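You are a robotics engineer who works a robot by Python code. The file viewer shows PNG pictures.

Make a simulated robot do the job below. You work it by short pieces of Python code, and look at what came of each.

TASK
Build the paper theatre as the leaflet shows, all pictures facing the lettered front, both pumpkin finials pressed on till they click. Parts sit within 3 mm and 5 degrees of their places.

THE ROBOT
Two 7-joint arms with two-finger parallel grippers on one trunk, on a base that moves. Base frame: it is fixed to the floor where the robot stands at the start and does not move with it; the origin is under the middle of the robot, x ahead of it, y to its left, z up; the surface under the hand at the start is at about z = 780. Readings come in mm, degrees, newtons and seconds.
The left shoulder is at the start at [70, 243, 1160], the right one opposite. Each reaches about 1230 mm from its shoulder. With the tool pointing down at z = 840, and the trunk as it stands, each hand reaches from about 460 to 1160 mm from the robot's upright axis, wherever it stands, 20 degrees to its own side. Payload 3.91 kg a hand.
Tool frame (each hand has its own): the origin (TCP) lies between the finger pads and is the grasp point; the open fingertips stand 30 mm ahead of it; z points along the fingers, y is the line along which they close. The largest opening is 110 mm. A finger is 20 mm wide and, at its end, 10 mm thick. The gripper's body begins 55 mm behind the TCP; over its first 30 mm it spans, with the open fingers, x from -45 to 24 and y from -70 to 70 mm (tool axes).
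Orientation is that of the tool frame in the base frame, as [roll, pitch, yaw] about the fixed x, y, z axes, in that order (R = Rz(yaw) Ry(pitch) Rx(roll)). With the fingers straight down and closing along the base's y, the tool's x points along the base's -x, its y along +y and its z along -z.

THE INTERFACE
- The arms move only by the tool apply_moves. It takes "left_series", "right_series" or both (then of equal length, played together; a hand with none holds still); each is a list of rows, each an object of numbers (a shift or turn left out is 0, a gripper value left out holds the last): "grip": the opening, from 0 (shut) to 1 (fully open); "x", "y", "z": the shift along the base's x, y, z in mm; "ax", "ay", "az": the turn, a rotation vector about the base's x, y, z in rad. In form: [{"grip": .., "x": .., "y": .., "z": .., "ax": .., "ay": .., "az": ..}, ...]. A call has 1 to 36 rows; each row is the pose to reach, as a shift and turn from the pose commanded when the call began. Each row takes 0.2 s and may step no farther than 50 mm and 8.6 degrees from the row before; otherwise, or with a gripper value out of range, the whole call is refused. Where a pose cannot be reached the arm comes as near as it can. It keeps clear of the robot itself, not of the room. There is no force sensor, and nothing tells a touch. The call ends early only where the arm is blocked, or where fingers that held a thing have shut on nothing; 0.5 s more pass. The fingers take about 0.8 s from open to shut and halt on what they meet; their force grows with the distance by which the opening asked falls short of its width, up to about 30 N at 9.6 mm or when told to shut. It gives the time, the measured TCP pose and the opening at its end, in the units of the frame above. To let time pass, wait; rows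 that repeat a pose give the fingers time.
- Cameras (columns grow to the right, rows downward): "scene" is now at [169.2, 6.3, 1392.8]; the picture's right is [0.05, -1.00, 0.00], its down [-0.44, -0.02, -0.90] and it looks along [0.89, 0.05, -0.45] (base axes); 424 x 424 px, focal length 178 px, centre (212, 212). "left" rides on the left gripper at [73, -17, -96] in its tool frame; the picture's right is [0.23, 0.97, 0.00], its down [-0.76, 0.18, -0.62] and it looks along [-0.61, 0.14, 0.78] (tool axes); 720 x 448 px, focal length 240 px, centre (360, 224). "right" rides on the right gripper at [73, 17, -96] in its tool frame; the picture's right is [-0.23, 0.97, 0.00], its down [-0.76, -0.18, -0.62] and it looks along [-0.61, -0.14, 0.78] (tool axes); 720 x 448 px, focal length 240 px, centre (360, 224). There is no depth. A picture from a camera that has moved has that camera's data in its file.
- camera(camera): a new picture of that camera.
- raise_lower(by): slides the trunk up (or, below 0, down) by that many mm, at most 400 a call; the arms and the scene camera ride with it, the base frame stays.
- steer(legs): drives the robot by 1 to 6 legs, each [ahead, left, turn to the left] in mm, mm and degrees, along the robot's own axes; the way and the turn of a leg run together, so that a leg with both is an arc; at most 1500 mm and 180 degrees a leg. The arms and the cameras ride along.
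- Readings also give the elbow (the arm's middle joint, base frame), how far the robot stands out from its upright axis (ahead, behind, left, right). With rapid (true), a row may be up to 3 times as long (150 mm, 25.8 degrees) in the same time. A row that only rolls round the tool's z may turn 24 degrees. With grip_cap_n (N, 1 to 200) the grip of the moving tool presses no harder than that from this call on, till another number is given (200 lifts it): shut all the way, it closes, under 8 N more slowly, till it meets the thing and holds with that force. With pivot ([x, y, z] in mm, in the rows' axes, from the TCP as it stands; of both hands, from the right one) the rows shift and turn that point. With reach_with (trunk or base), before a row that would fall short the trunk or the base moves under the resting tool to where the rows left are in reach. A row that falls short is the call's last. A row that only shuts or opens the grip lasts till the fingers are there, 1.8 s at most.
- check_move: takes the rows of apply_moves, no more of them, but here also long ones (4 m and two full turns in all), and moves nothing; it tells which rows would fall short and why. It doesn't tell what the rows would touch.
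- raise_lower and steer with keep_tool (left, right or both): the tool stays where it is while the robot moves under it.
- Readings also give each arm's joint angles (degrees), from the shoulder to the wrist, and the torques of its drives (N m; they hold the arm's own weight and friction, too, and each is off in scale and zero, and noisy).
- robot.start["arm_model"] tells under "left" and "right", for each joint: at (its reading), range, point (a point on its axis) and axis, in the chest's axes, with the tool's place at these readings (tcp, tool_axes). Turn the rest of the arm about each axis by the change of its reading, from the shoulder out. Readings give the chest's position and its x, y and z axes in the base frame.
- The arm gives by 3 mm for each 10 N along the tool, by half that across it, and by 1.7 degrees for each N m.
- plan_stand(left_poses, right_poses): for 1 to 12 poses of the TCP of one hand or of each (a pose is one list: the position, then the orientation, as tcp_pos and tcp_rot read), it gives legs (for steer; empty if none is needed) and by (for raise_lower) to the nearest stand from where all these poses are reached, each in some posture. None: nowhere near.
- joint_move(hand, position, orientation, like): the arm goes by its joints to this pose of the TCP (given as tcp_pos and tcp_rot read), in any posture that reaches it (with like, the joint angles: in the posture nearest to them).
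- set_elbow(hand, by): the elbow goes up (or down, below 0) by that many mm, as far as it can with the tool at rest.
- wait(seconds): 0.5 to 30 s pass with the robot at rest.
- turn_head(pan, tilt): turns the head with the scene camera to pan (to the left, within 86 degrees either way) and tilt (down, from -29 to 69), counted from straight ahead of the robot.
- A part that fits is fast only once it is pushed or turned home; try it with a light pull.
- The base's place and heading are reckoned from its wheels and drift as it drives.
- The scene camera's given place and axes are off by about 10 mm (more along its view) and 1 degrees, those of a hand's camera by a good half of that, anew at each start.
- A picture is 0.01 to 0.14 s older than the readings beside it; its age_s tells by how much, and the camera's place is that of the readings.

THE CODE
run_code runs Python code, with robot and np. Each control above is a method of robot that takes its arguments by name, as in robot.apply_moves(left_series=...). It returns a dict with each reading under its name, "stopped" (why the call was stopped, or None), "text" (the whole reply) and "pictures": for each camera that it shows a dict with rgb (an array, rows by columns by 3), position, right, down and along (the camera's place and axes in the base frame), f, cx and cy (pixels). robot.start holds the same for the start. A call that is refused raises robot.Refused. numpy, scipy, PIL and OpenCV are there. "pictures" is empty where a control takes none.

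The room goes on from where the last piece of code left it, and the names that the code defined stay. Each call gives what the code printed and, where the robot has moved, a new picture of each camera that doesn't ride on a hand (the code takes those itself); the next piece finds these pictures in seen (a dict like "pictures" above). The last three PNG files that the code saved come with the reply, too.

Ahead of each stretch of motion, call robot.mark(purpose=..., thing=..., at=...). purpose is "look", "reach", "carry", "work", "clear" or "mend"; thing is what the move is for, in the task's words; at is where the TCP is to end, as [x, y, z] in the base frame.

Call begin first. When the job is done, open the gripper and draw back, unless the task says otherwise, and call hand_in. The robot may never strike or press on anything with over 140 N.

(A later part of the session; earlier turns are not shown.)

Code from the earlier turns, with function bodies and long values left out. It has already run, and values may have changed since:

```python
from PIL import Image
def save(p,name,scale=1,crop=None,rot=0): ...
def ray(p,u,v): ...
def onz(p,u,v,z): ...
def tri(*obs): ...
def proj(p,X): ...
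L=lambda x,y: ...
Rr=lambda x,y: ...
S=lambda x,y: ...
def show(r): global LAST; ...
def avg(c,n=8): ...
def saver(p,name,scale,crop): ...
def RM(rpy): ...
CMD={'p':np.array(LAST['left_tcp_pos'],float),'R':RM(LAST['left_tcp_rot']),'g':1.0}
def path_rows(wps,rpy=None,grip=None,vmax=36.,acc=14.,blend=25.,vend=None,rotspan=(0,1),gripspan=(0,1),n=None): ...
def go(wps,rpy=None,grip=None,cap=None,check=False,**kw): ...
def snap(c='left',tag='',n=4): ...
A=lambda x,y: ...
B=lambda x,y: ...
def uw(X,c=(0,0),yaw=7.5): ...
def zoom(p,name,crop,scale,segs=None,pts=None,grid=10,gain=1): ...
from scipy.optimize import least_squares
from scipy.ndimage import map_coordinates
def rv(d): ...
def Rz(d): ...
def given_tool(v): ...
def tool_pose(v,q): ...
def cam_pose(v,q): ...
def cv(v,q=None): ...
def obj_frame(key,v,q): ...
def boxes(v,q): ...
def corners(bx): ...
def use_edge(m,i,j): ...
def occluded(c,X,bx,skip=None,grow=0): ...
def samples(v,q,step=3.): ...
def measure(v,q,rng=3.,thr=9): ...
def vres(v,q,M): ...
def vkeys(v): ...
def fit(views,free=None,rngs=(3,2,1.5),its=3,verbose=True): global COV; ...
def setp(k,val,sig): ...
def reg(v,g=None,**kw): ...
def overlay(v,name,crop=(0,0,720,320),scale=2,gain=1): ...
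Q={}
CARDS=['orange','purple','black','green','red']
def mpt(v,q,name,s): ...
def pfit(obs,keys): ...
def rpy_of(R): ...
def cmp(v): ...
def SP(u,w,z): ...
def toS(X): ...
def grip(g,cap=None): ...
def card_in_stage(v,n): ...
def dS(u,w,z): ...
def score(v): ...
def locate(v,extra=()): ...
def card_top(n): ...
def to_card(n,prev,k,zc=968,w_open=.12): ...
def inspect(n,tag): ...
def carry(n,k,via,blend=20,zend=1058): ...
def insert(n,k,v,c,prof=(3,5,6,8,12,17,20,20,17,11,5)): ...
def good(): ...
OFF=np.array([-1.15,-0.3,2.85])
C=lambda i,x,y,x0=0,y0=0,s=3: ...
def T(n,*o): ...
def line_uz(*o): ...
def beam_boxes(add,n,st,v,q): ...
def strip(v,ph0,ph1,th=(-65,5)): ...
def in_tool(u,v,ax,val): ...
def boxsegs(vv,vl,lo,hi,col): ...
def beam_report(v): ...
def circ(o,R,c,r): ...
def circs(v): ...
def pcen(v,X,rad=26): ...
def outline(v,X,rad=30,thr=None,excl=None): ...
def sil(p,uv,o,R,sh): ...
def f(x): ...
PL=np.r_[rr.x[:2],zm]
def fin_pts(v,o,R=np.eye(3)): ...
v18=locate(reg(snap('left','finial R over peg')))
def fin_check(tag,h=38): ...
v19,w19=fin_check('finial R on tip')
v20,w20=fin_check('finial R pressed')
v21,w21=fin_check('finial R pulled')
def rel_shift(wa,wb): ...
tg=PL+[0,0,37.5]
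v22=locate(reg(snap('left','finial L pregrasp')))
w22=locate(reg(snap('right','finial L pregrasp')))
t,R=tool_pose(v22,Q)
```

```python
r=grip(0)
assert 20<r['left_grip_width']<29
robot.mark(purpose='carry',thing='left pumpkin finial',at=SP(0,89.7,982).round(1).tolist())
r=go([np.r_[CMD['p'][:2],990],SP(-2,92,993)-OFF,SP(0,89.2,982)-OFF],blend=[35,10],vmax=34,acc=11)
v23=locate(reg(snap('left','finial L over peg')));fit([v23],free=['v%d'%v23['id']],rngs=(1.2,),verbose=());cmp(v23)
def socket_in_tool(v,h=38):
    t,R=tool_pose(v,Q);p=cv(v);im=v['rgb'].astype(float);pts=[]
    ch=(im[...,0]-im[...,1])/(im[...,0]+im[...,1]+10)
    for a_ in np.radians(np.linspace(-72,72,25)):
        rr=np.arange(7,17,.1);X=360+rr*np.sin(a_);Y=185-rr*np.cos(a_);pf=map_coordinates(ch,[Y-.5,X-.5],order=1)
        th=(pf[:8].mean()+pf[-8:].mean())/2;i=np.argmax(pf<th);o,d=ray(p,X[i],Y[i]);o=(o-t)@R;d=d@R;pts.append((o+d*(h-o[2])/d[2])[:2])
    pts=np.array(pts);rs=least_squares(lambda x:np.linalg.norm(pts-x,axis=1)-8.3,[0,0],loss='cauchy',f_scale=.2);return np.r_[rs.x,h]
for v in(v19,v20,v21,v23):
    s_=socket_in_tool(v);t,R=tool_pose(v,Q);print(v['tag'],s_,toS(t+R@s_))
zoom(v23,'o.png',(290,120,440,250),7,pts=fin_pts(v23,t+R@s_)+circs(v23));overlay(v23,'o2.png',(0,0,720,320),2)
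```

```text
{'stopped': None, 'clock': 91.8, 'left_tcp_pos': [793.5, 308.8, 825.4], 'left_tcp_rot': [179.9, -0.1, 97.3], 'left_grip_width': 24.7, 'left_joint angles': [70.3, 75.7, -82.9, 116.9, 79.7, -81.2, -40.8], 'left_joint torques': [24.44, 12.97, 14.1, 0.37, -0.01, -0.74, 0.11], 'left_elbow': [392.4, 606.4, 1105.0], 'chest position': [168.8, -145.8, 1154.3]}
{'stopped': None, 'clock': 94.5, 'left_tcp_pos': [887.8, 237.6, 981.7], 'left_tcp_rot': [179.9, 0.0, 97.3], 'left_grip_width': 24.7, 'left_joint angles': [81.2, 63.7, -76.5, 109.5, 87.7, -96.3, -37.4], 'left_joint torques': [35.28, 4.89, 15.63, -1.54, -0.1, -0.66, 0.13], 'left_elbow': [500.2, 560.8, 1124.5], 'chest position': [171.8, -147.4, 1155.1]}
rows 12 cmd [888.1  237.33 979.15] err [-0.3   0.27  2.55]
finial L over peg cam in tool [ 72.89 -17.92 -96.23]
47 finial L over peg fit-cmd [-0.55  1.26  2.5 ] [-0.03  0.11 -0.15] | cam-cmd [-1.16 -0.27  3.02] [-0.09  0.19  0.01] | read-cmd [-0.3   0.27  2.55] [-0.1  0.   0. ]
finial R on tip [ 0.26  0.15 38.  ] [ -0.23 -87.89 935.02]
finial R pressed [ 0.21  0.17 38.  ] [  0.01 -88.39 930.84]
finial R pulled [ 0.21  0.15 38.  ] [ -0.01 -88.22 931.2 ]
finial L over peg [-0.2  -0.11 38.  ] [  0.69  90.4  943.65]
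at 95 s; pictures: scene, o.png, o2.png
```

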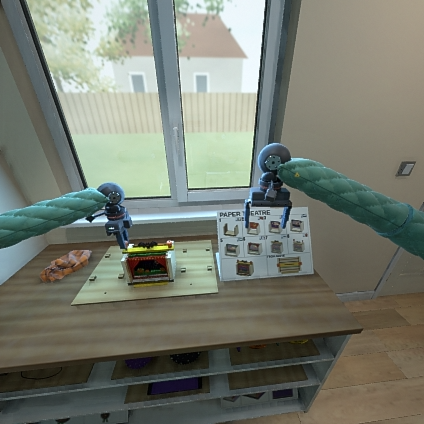

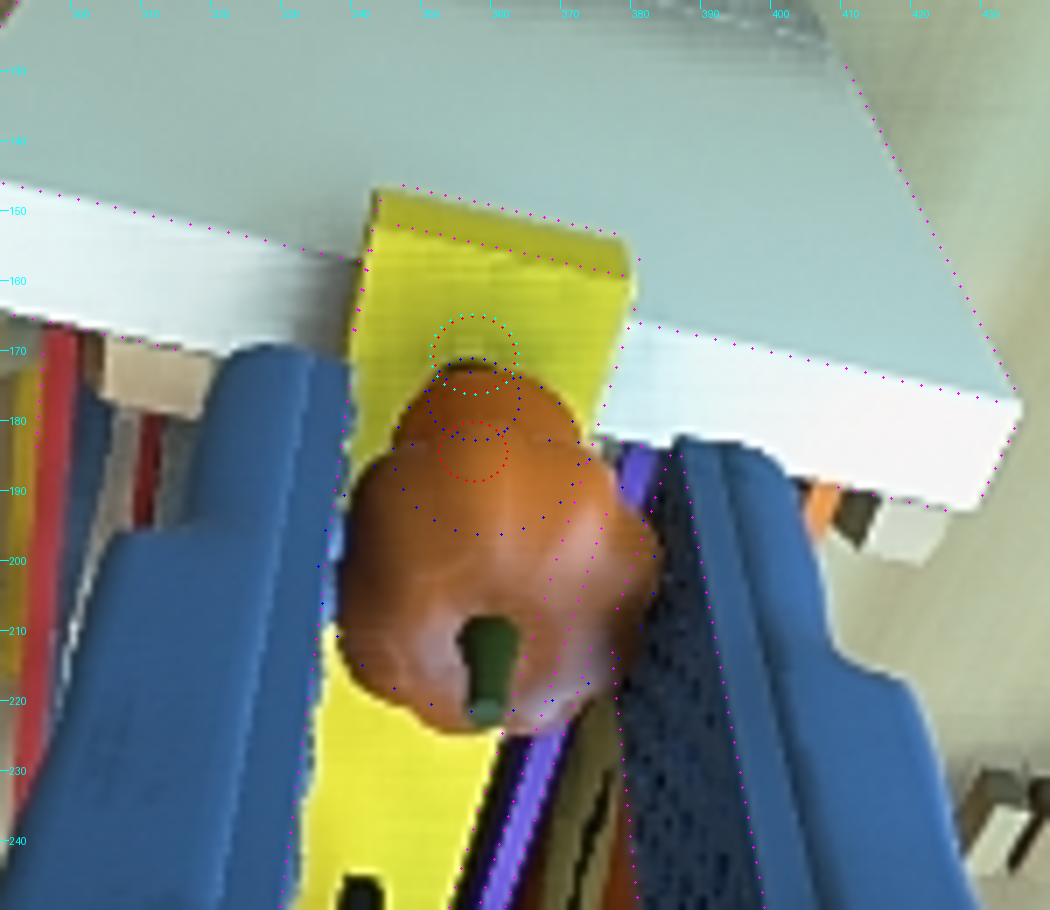

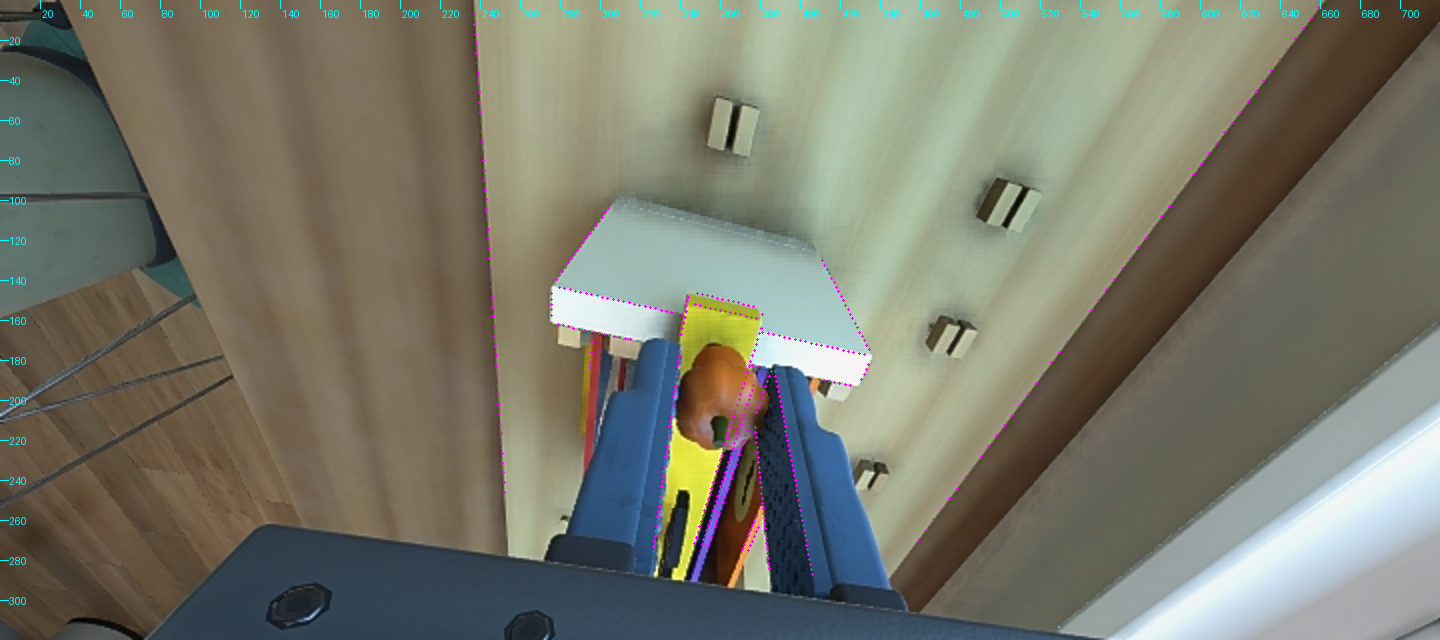

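```python
p0=CMD['p'].copy()
r=go([p0+dS(-.5,-2.1,-1),p0+dS(-.5,-2.1,-9)],vmax=3,acc=3,blend=1)
v24,w24=fin_check('finial L on tip')
s_=socket_in_tool(v24);t,R=tool_pose(v24,Q);bs=toS(t+R@s_);print(s_,bs)
if bs[2]<936.3 and abs(s_[0]+.1)<.7:
    robot.mark(purpose='work',thing='left pumpkin finial',at=SP(0,88.2,968).round(1).tolist())
    r=go([CMD['p']+dS(0,0,-13.5)],vmax=3,acc=3)
    v25,w25=fin_check('finial L pressed');s_=socket_in_tool(v25);t,R=tool_pose(v25,Q);print(s_,toS(t+R@s_))
```

```text
{'stopped': None, 'clock': 95.7, 'left_tcp_pos': [888.0, 235.8, 972.9], 'left_tcp_rot': [179.9, -0.1, 97.3], 'left_grip_width': 24.7, 'left_joint angles': [80.6, 63.6, -76.7, 109.6, 87.3, -95.8, -37.2], 'left_joint torques': [34.98, 6.06, 15.65, -0.85, -0.05, -0.5, 0.11], 'left_elbow': [503.0, 561.3, 1121.0], 'chest position': [171.9, -147.5, 1155.0]}
rows 5 cmd [887.87 235.19 970.15] err [0.13 0.61 2.75]
finial L on tip cam in tool [ 73.28 -19.6  -97.71]
finial L on tip cam in tool [ 72.13  16.51 -95.13]
48 finial L on tip fit-cmd [-1.05  1.    3.69] [ 0.04 -0.02 -0.14] | cam-cmd [-2.86  0.35  4.5 ] [ 0.06 -0.02 -0.09] | read-cmd [0.13 0.61 2.75] [-0.1 -0.1  0. ]
base [ -0.26  88.39 935.84] beam top 929.8792293638259
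[-0.26  0.04 38.  ] [ -0.22  88.13 935.84]
{'stopped': None, 'clock': 96.9, 'left_tcp_pos': [886.3, 234.2, 968.9], 'left_tcp_rot': [179.8, -0.1, 97.3], 'left_grip_width': 24.7, 'left_joint angles': [80.1, 63.6, -76.7, 109.4, 86.7, -95.3, -37.4], 'left_joint torques': [21.93, 4.06, 6.34, -2.12, -0.08, 0.01, 0.09], 'left_elbow': [499.5, 561.3, 1118.6], 'chest position': [167.7, -147.8, 1155.4]}
rows 6 cmd [887.87 235.19 956.65] err [-1.57 -0.99 12.25]
finial L pressed cam in tool [ 73.19 -17.23 -96.43]
finial L pressed cam in tool [ 73.8   17.43 -95.03]
50 finial L pressed fit-cmd [-0.97  0.85 11.63] [-0.24 -0.13 -0.06] | cam-cmd [-1.76 -0.87 12.73] [-0.25 -0.08 -0.03] | read-cmd [-1.57 -0.99 12.25] [-0.2 -0.1  0. ]
base [ -0.02  88.3  930.28] beam top 929.8792293638259
[-0.31  0.03 38.  ] [  0.01  87.99 930.28]
at 97 s; pictures: scene, o.png, o3.png
```

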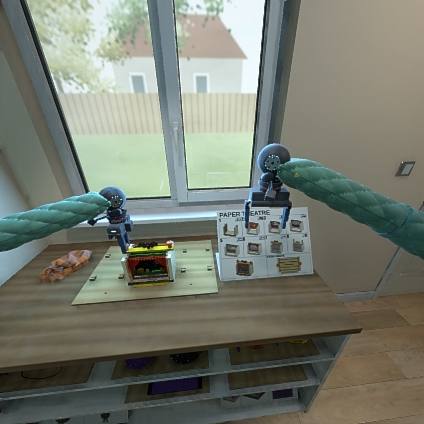

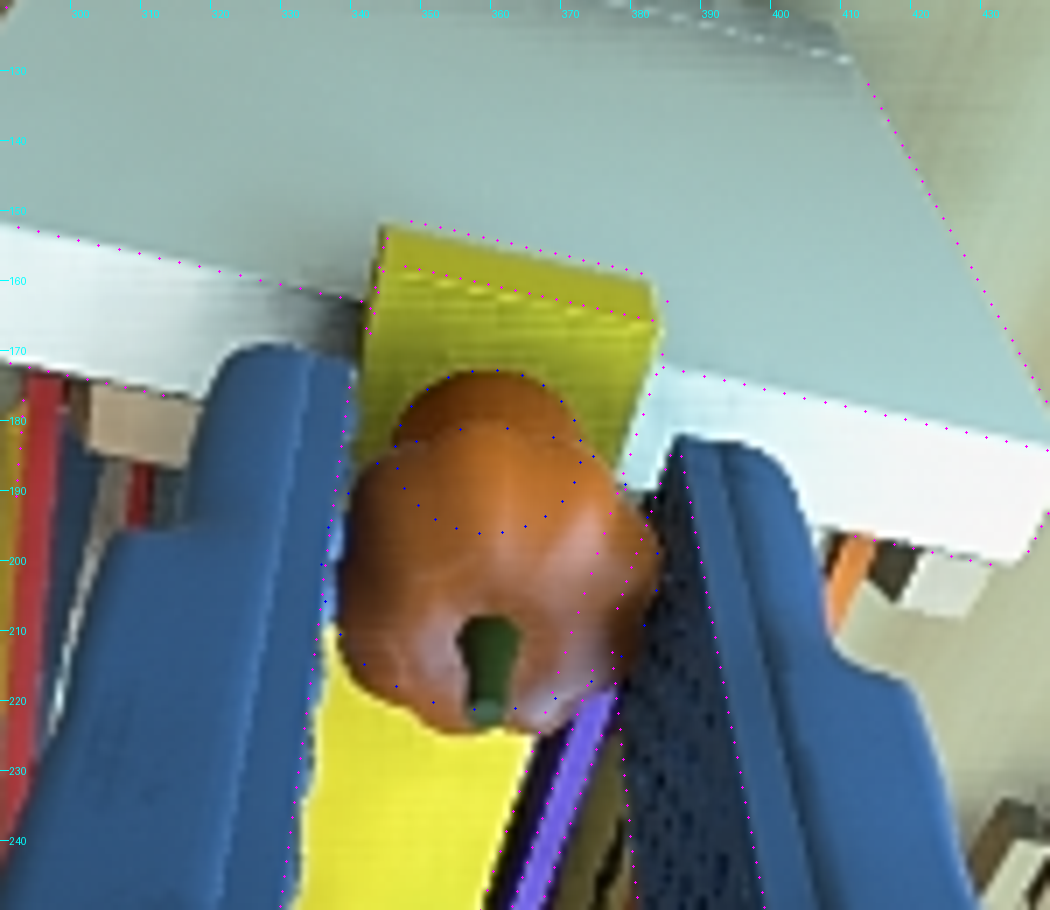

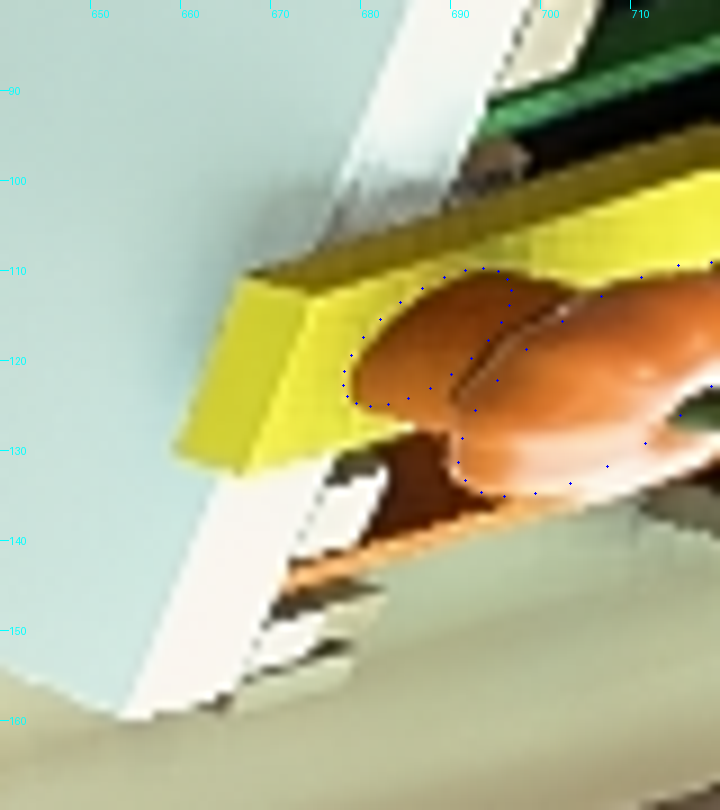

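```python
r=go([CMD['p']+[0,0,10.9]],vmax=3.5,acc=3)
v26,w26=fin_check('finial L pulled');s_=socket_in_tool(v26);t,R=tool_pose(v26,Q);print(s_,toS(t+R@s_))
def sh(wa,wb,box):
    x0,y0,x1,y1=box;Y,X=np.mgrid[y0:y1,x0:x1].astype(float);A_=wa['rgb'][y0:y1,x0:x1].astype(float)
    def f(d):
        B_=np.stack([map_coordinates(wb['rgb'][...,c].astype(float),[Y+d[1],X+d[0]],order=3,mode='nearest') for c in range(3)],-1)
        return (B_*d[2]-A_).ravel()
    return least_squares(f,[0.01,0.01,1]).x[:2]
print('L: tip->pressed',sh(v24,v25,(335,143,395,168)),'pressed->pulled',sh(v25,v26,(335,143,395,168)),'stem',sh(v25,v26,(350,203,370,220)))
print('R: tip->pressed',sh(v19,v20,(410,160,440,205)),'pressed->pulled',sh(v20,v21,(410,160,440,205)),'stem',sh(v20,v21,(350,203,370,220)))
```

```text
{'stopped': None, 'clock': 98.2, 'left_tcp_pos': [887.2, 236.0, 968.5], 'left_tcp_rot': [-180.0, 0.0, 97.3], 'left_grip_width': 24.7, 'left_joint angles': [80.1, 63.6, -76.5, 109.6, 86.9, -95.6, -37.3], 'left_joint torques': [38.89, 6.31, 18.37, -1.29, -0.02, -0.76, 0.18], 'left_elbow': [500.2, 563.8, 1117.1], 'chest position': [170.5, -146.8, 1154.7]}
rows 5 cmd [887.87 235.19 967.55] err [-0.67  0.81  0.95]
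finial L pulled cam in tool [ 72.17 -17.98 -97.1 ]
finial L pulled cam in tool [ 73.63  16.6  -95.93]
52 finial L pulled fit-cmd [-0.96  1.28  1.68] [-0.06 -0.   -0.13] | cam-cmd [-1.58 -0.27  2.14] [-0.02  0.07 -0.07] | read-cmd [-0.67  0.81  0.95] [0. 0. 0.]
base [ -0.07  88.65 931.23] beam top 929.8792293638259
[-0.32  0.01 38.  ] [ -0.06  88.33 931.23]
L: tip->pressed [-0.48  3.6 ] pressed->pulled [ 0.07 -0.04] stem [0.02 0.01]
R: tip->pressed [1.18 2.34] pressed->pulled [0.07 0.05] stem [-0.  0.]
at 98 s; pictures: scene, o.png, o3.png
```

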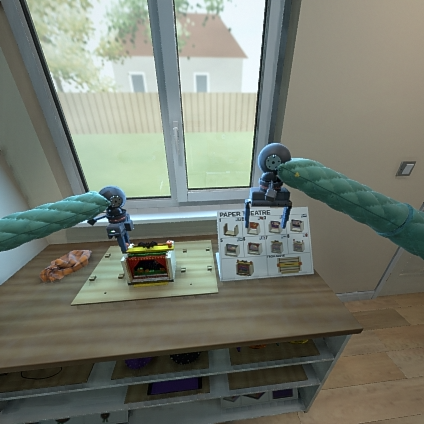

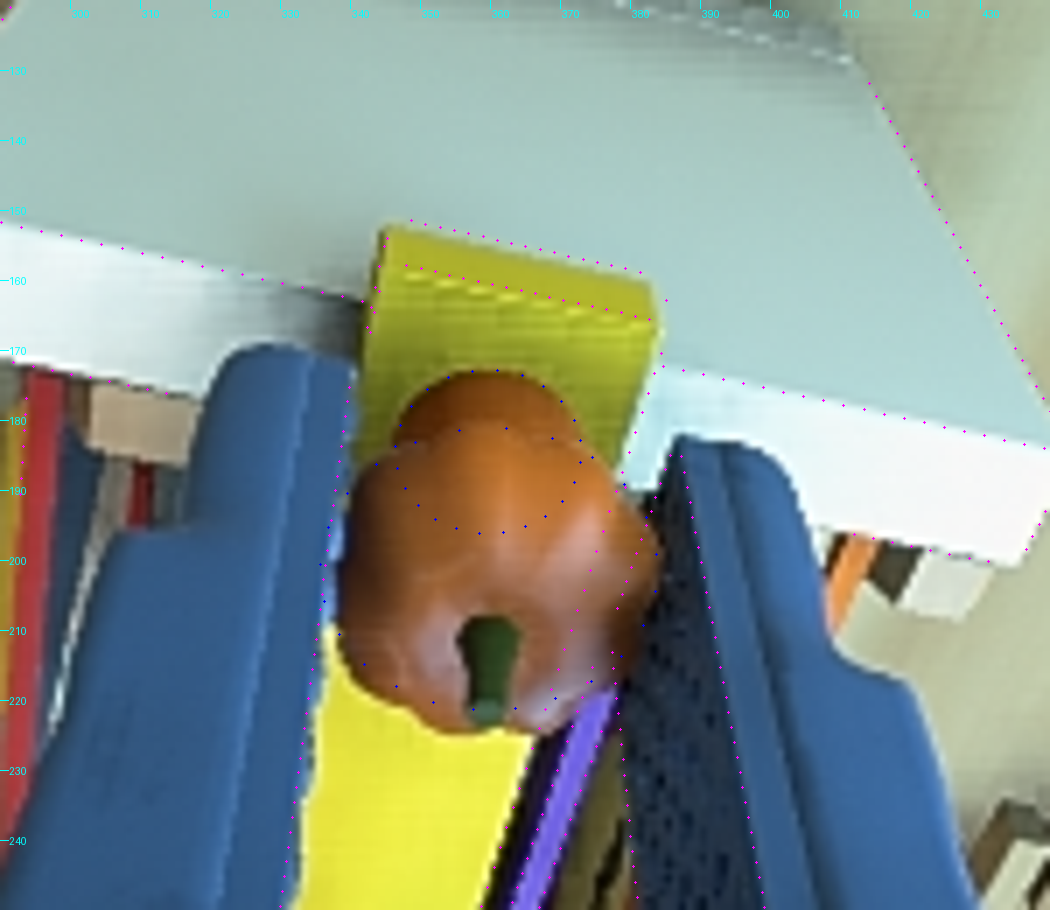

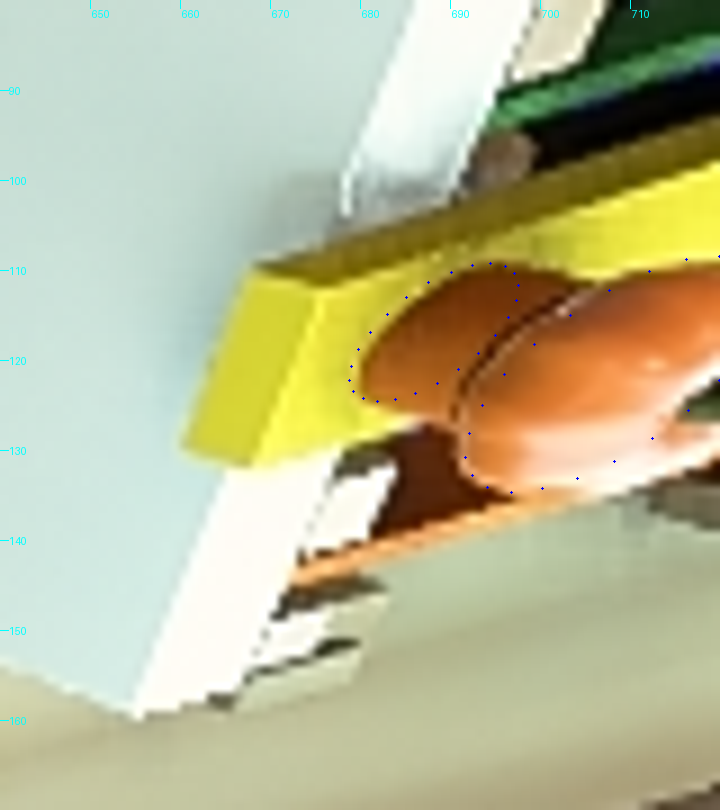

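```python
end=SP(-190,70,1070)
robot.mark(purpose='clear',thing='left pumpkin finial',at=end.round(1).tolist())
grip(.45)
r=go([SP(-2,88,1025)-OFF,end-OFF],grip=1.0,blend=22,vmax=40)
v27=locate(reg(snap('left','final')));w27=locate(reg(snap('right','final')))
st0=Q['stage'].copy()
fit([v18,v23,v26,v27,w27],free=['v%d'%v27['id'],'v%d'%w27['id'],'beam_slot']+[n+'_slot' for n in CARDS],rngs=(1.5,1.2))
zoom(v27,'o.png',(340,0,720,320),3,grid=0);Image.open('o.png').rotate(90,expand=True).save('o.png')
zoom(v27,'o2.png',(420,20,720,300),4,pts=fin_pts(v27,SP(0,88.1,930))+fin_pts(v27,SP(0,-88.1,930))+[(u[0],u[1],'magenta') for u in samples(v27,Q,3)[1]])
s4,_,_=avg('scene');zoom(s4,'o3.png',(30,195,320,315),5,grid=0)
```

```text
{'stopped': None, 'clock': 98.8, 'left_tcp_pos': [886.4, 234.7, 971.6], 'left_tcp_rot': [179.9, 0.0, 97.3], 'left_grip_width': 49.4, 'left_joint angles': [80.2, 63.6, -76.4, 109.7, 86.9, -95.7, -37.2], 'left_joint torques': [34.75, 5.4, 15.61, -1.3, 0.04, -0.67, 0.1], 'left_elbow': [499.5, 561.5, 1117.6], 'chest position': [170.9, -145.6, 1156.1]}
{'stopped': None, 'clock': 101.0, 'left_tcp_pos': [699.9, 193.5, 1070.1], 'left_tcp_rot': [-179.9, 0.1, 97.2], 'left_grip_width': 109.9, 'left_joint angles': [87.6, 73.1, -71.9, 133.0, 99.9, -101.9, -21.8], 'left_joint torques': [24.66, 2.31, 12.38, -4.88, 0.08, -0.65, 0.07], 'left_elbow': [422.6, 600.4, 1158.3], 'chest position': [169.1, -146.8, 1151.9]}
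rows 9 cmd [ 702.1   194.05 1067.15] err [-2.2  -0.55  2.95]
final cam in tool [ 74.09 -16.69 -96.3 ]
final cam in tool [ 74.3   17.73 -95.73]
med res [(37, 1017, 0.16), (47, 454, 0.18), (52, 444, 0.18), (54, 797, 0.17), (55, 606, 0.19)]
orange_slot [39.68  0.01  0.19 -0.06 -0.02 -0.1 ] +- [0.21 0.4  0.46 0.34 0.5  0.21]
purple_slot [19.51 -0.08  0.64 -0.04 -0.03 -0.06] +- [0.25 0.46 0.99 0.47 0.5  0.16]
black_slot [0. 0. 0. 0. 0. 0.] +- [1.  2.  3.  0.5 0.5 0.5]
green_slot [-20.29  -0.01   0.38  -0.07   0.06  -0.01] +- [0.15 1.93 0.33 0.29 0.12 0.17]
red_slot [-39.7   -0.83   0.29  -0.02  -0.03  -0.07] +- [0.07 0.29 0.26 0.21 0.1  0.07]
beam_slot [-0.04 -0.44  9.9  -0.1  -0.23  0.12] +- [0.06 0.12 0.17 0.12 0.38 0.04]
v54 [ 0.47  0.38  0.28 -0.03 -0.03  0.05] +- [0.31 0.31 0.35 0.07 0.07 0.06]
v55 [-0.18 -0.06 -0.59 -0.06 -0.01 -0.04] +- [0.59 0.64 0.62 0.09 0.08 0.08]
at 101 s; pictures: scene, o.png, o2.png, o3.png
```

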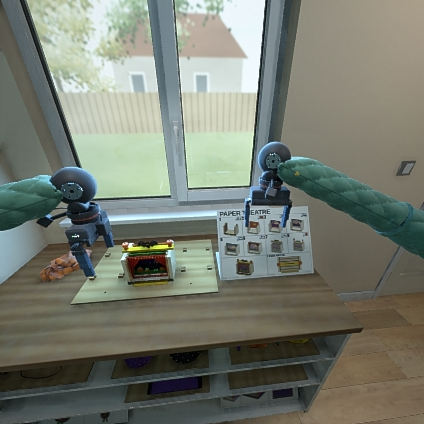

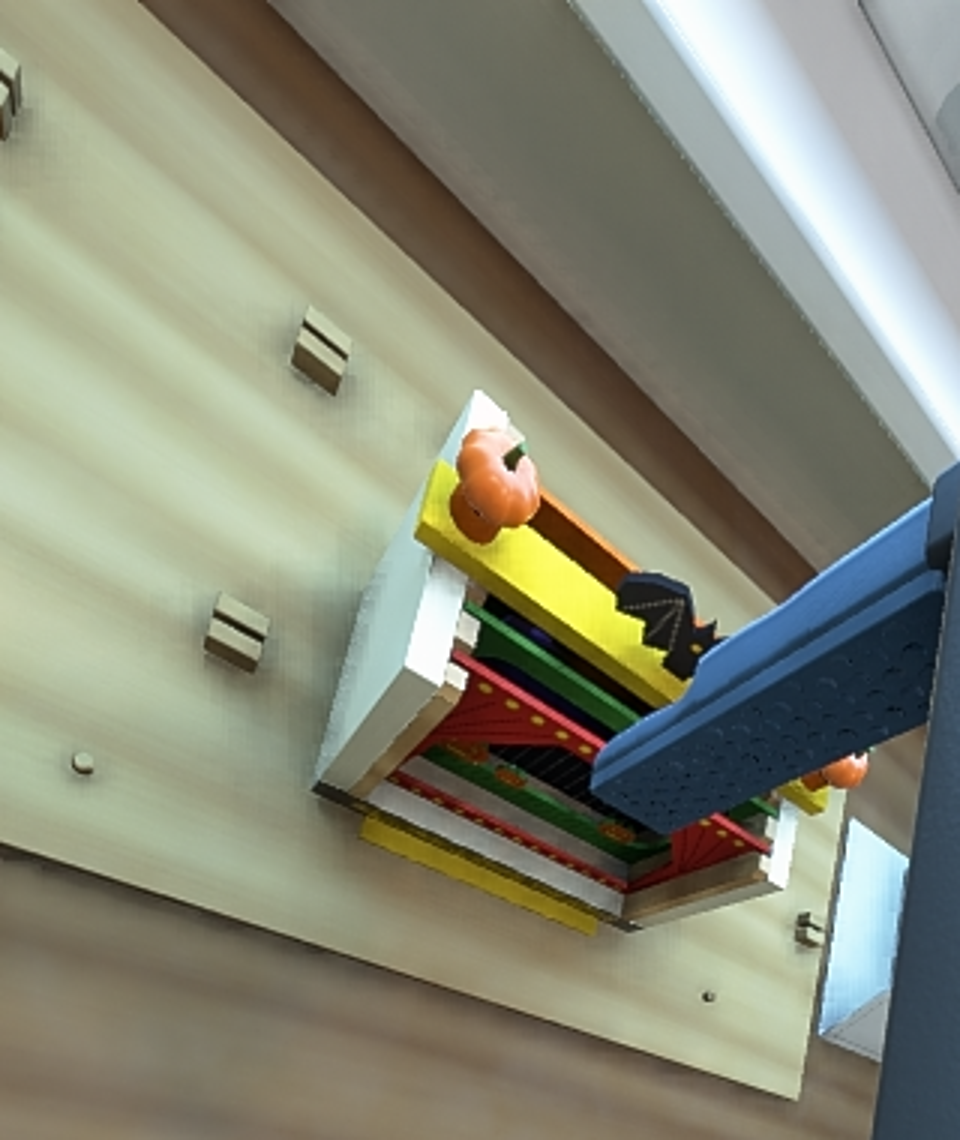

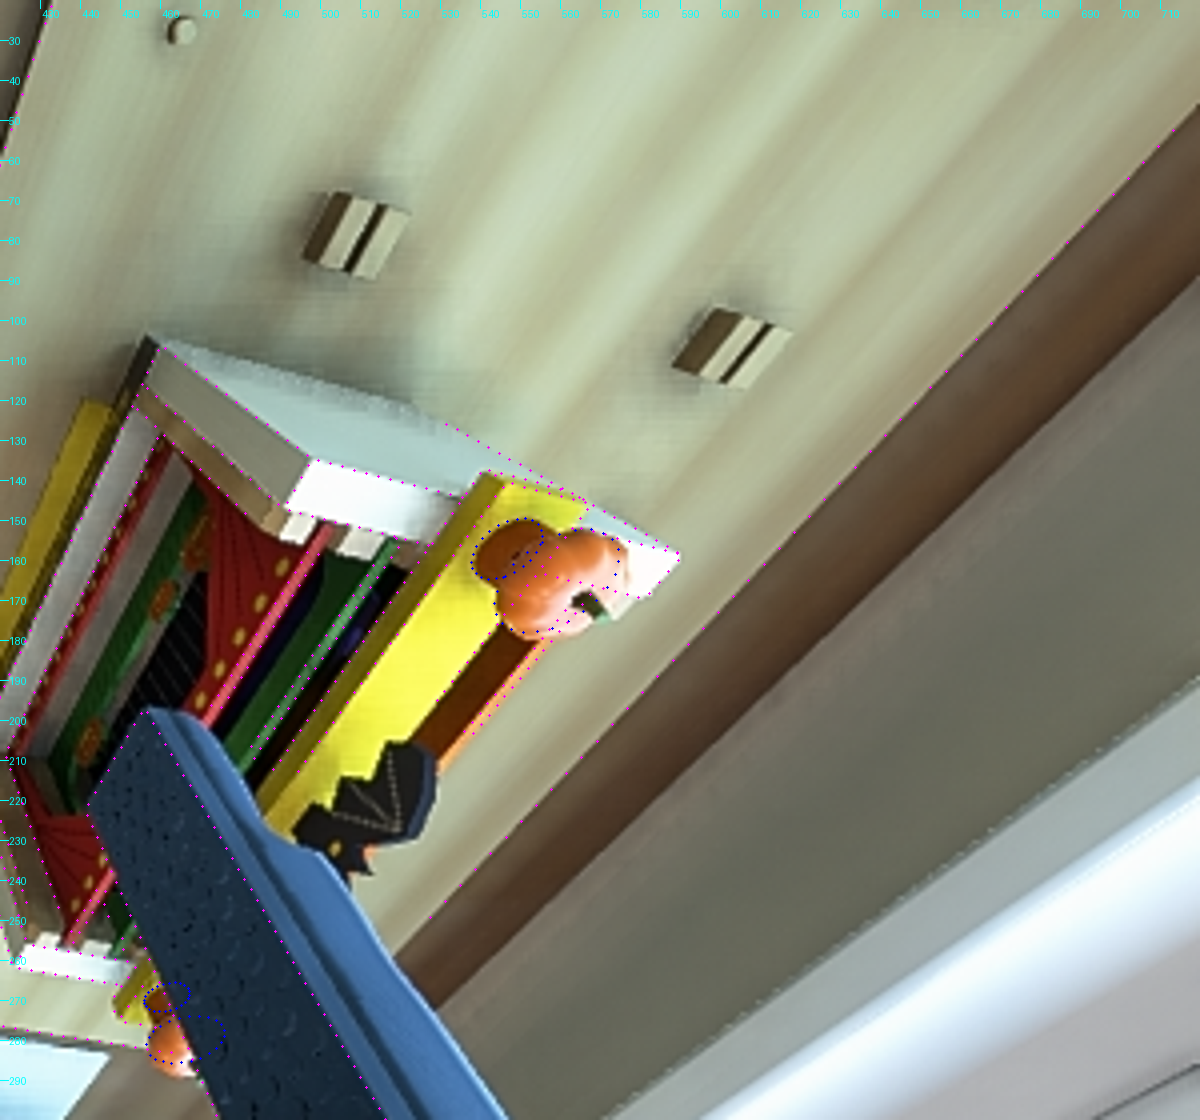

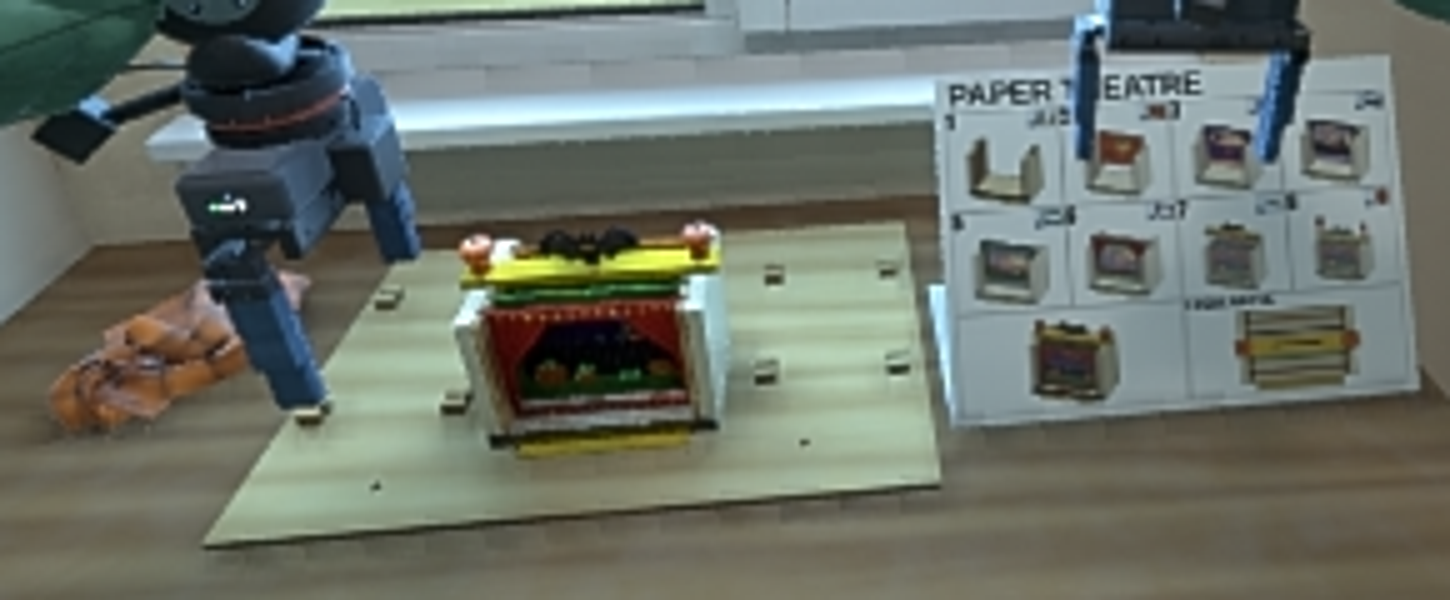

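Request:
hand_in()

```text
Handed in.
```

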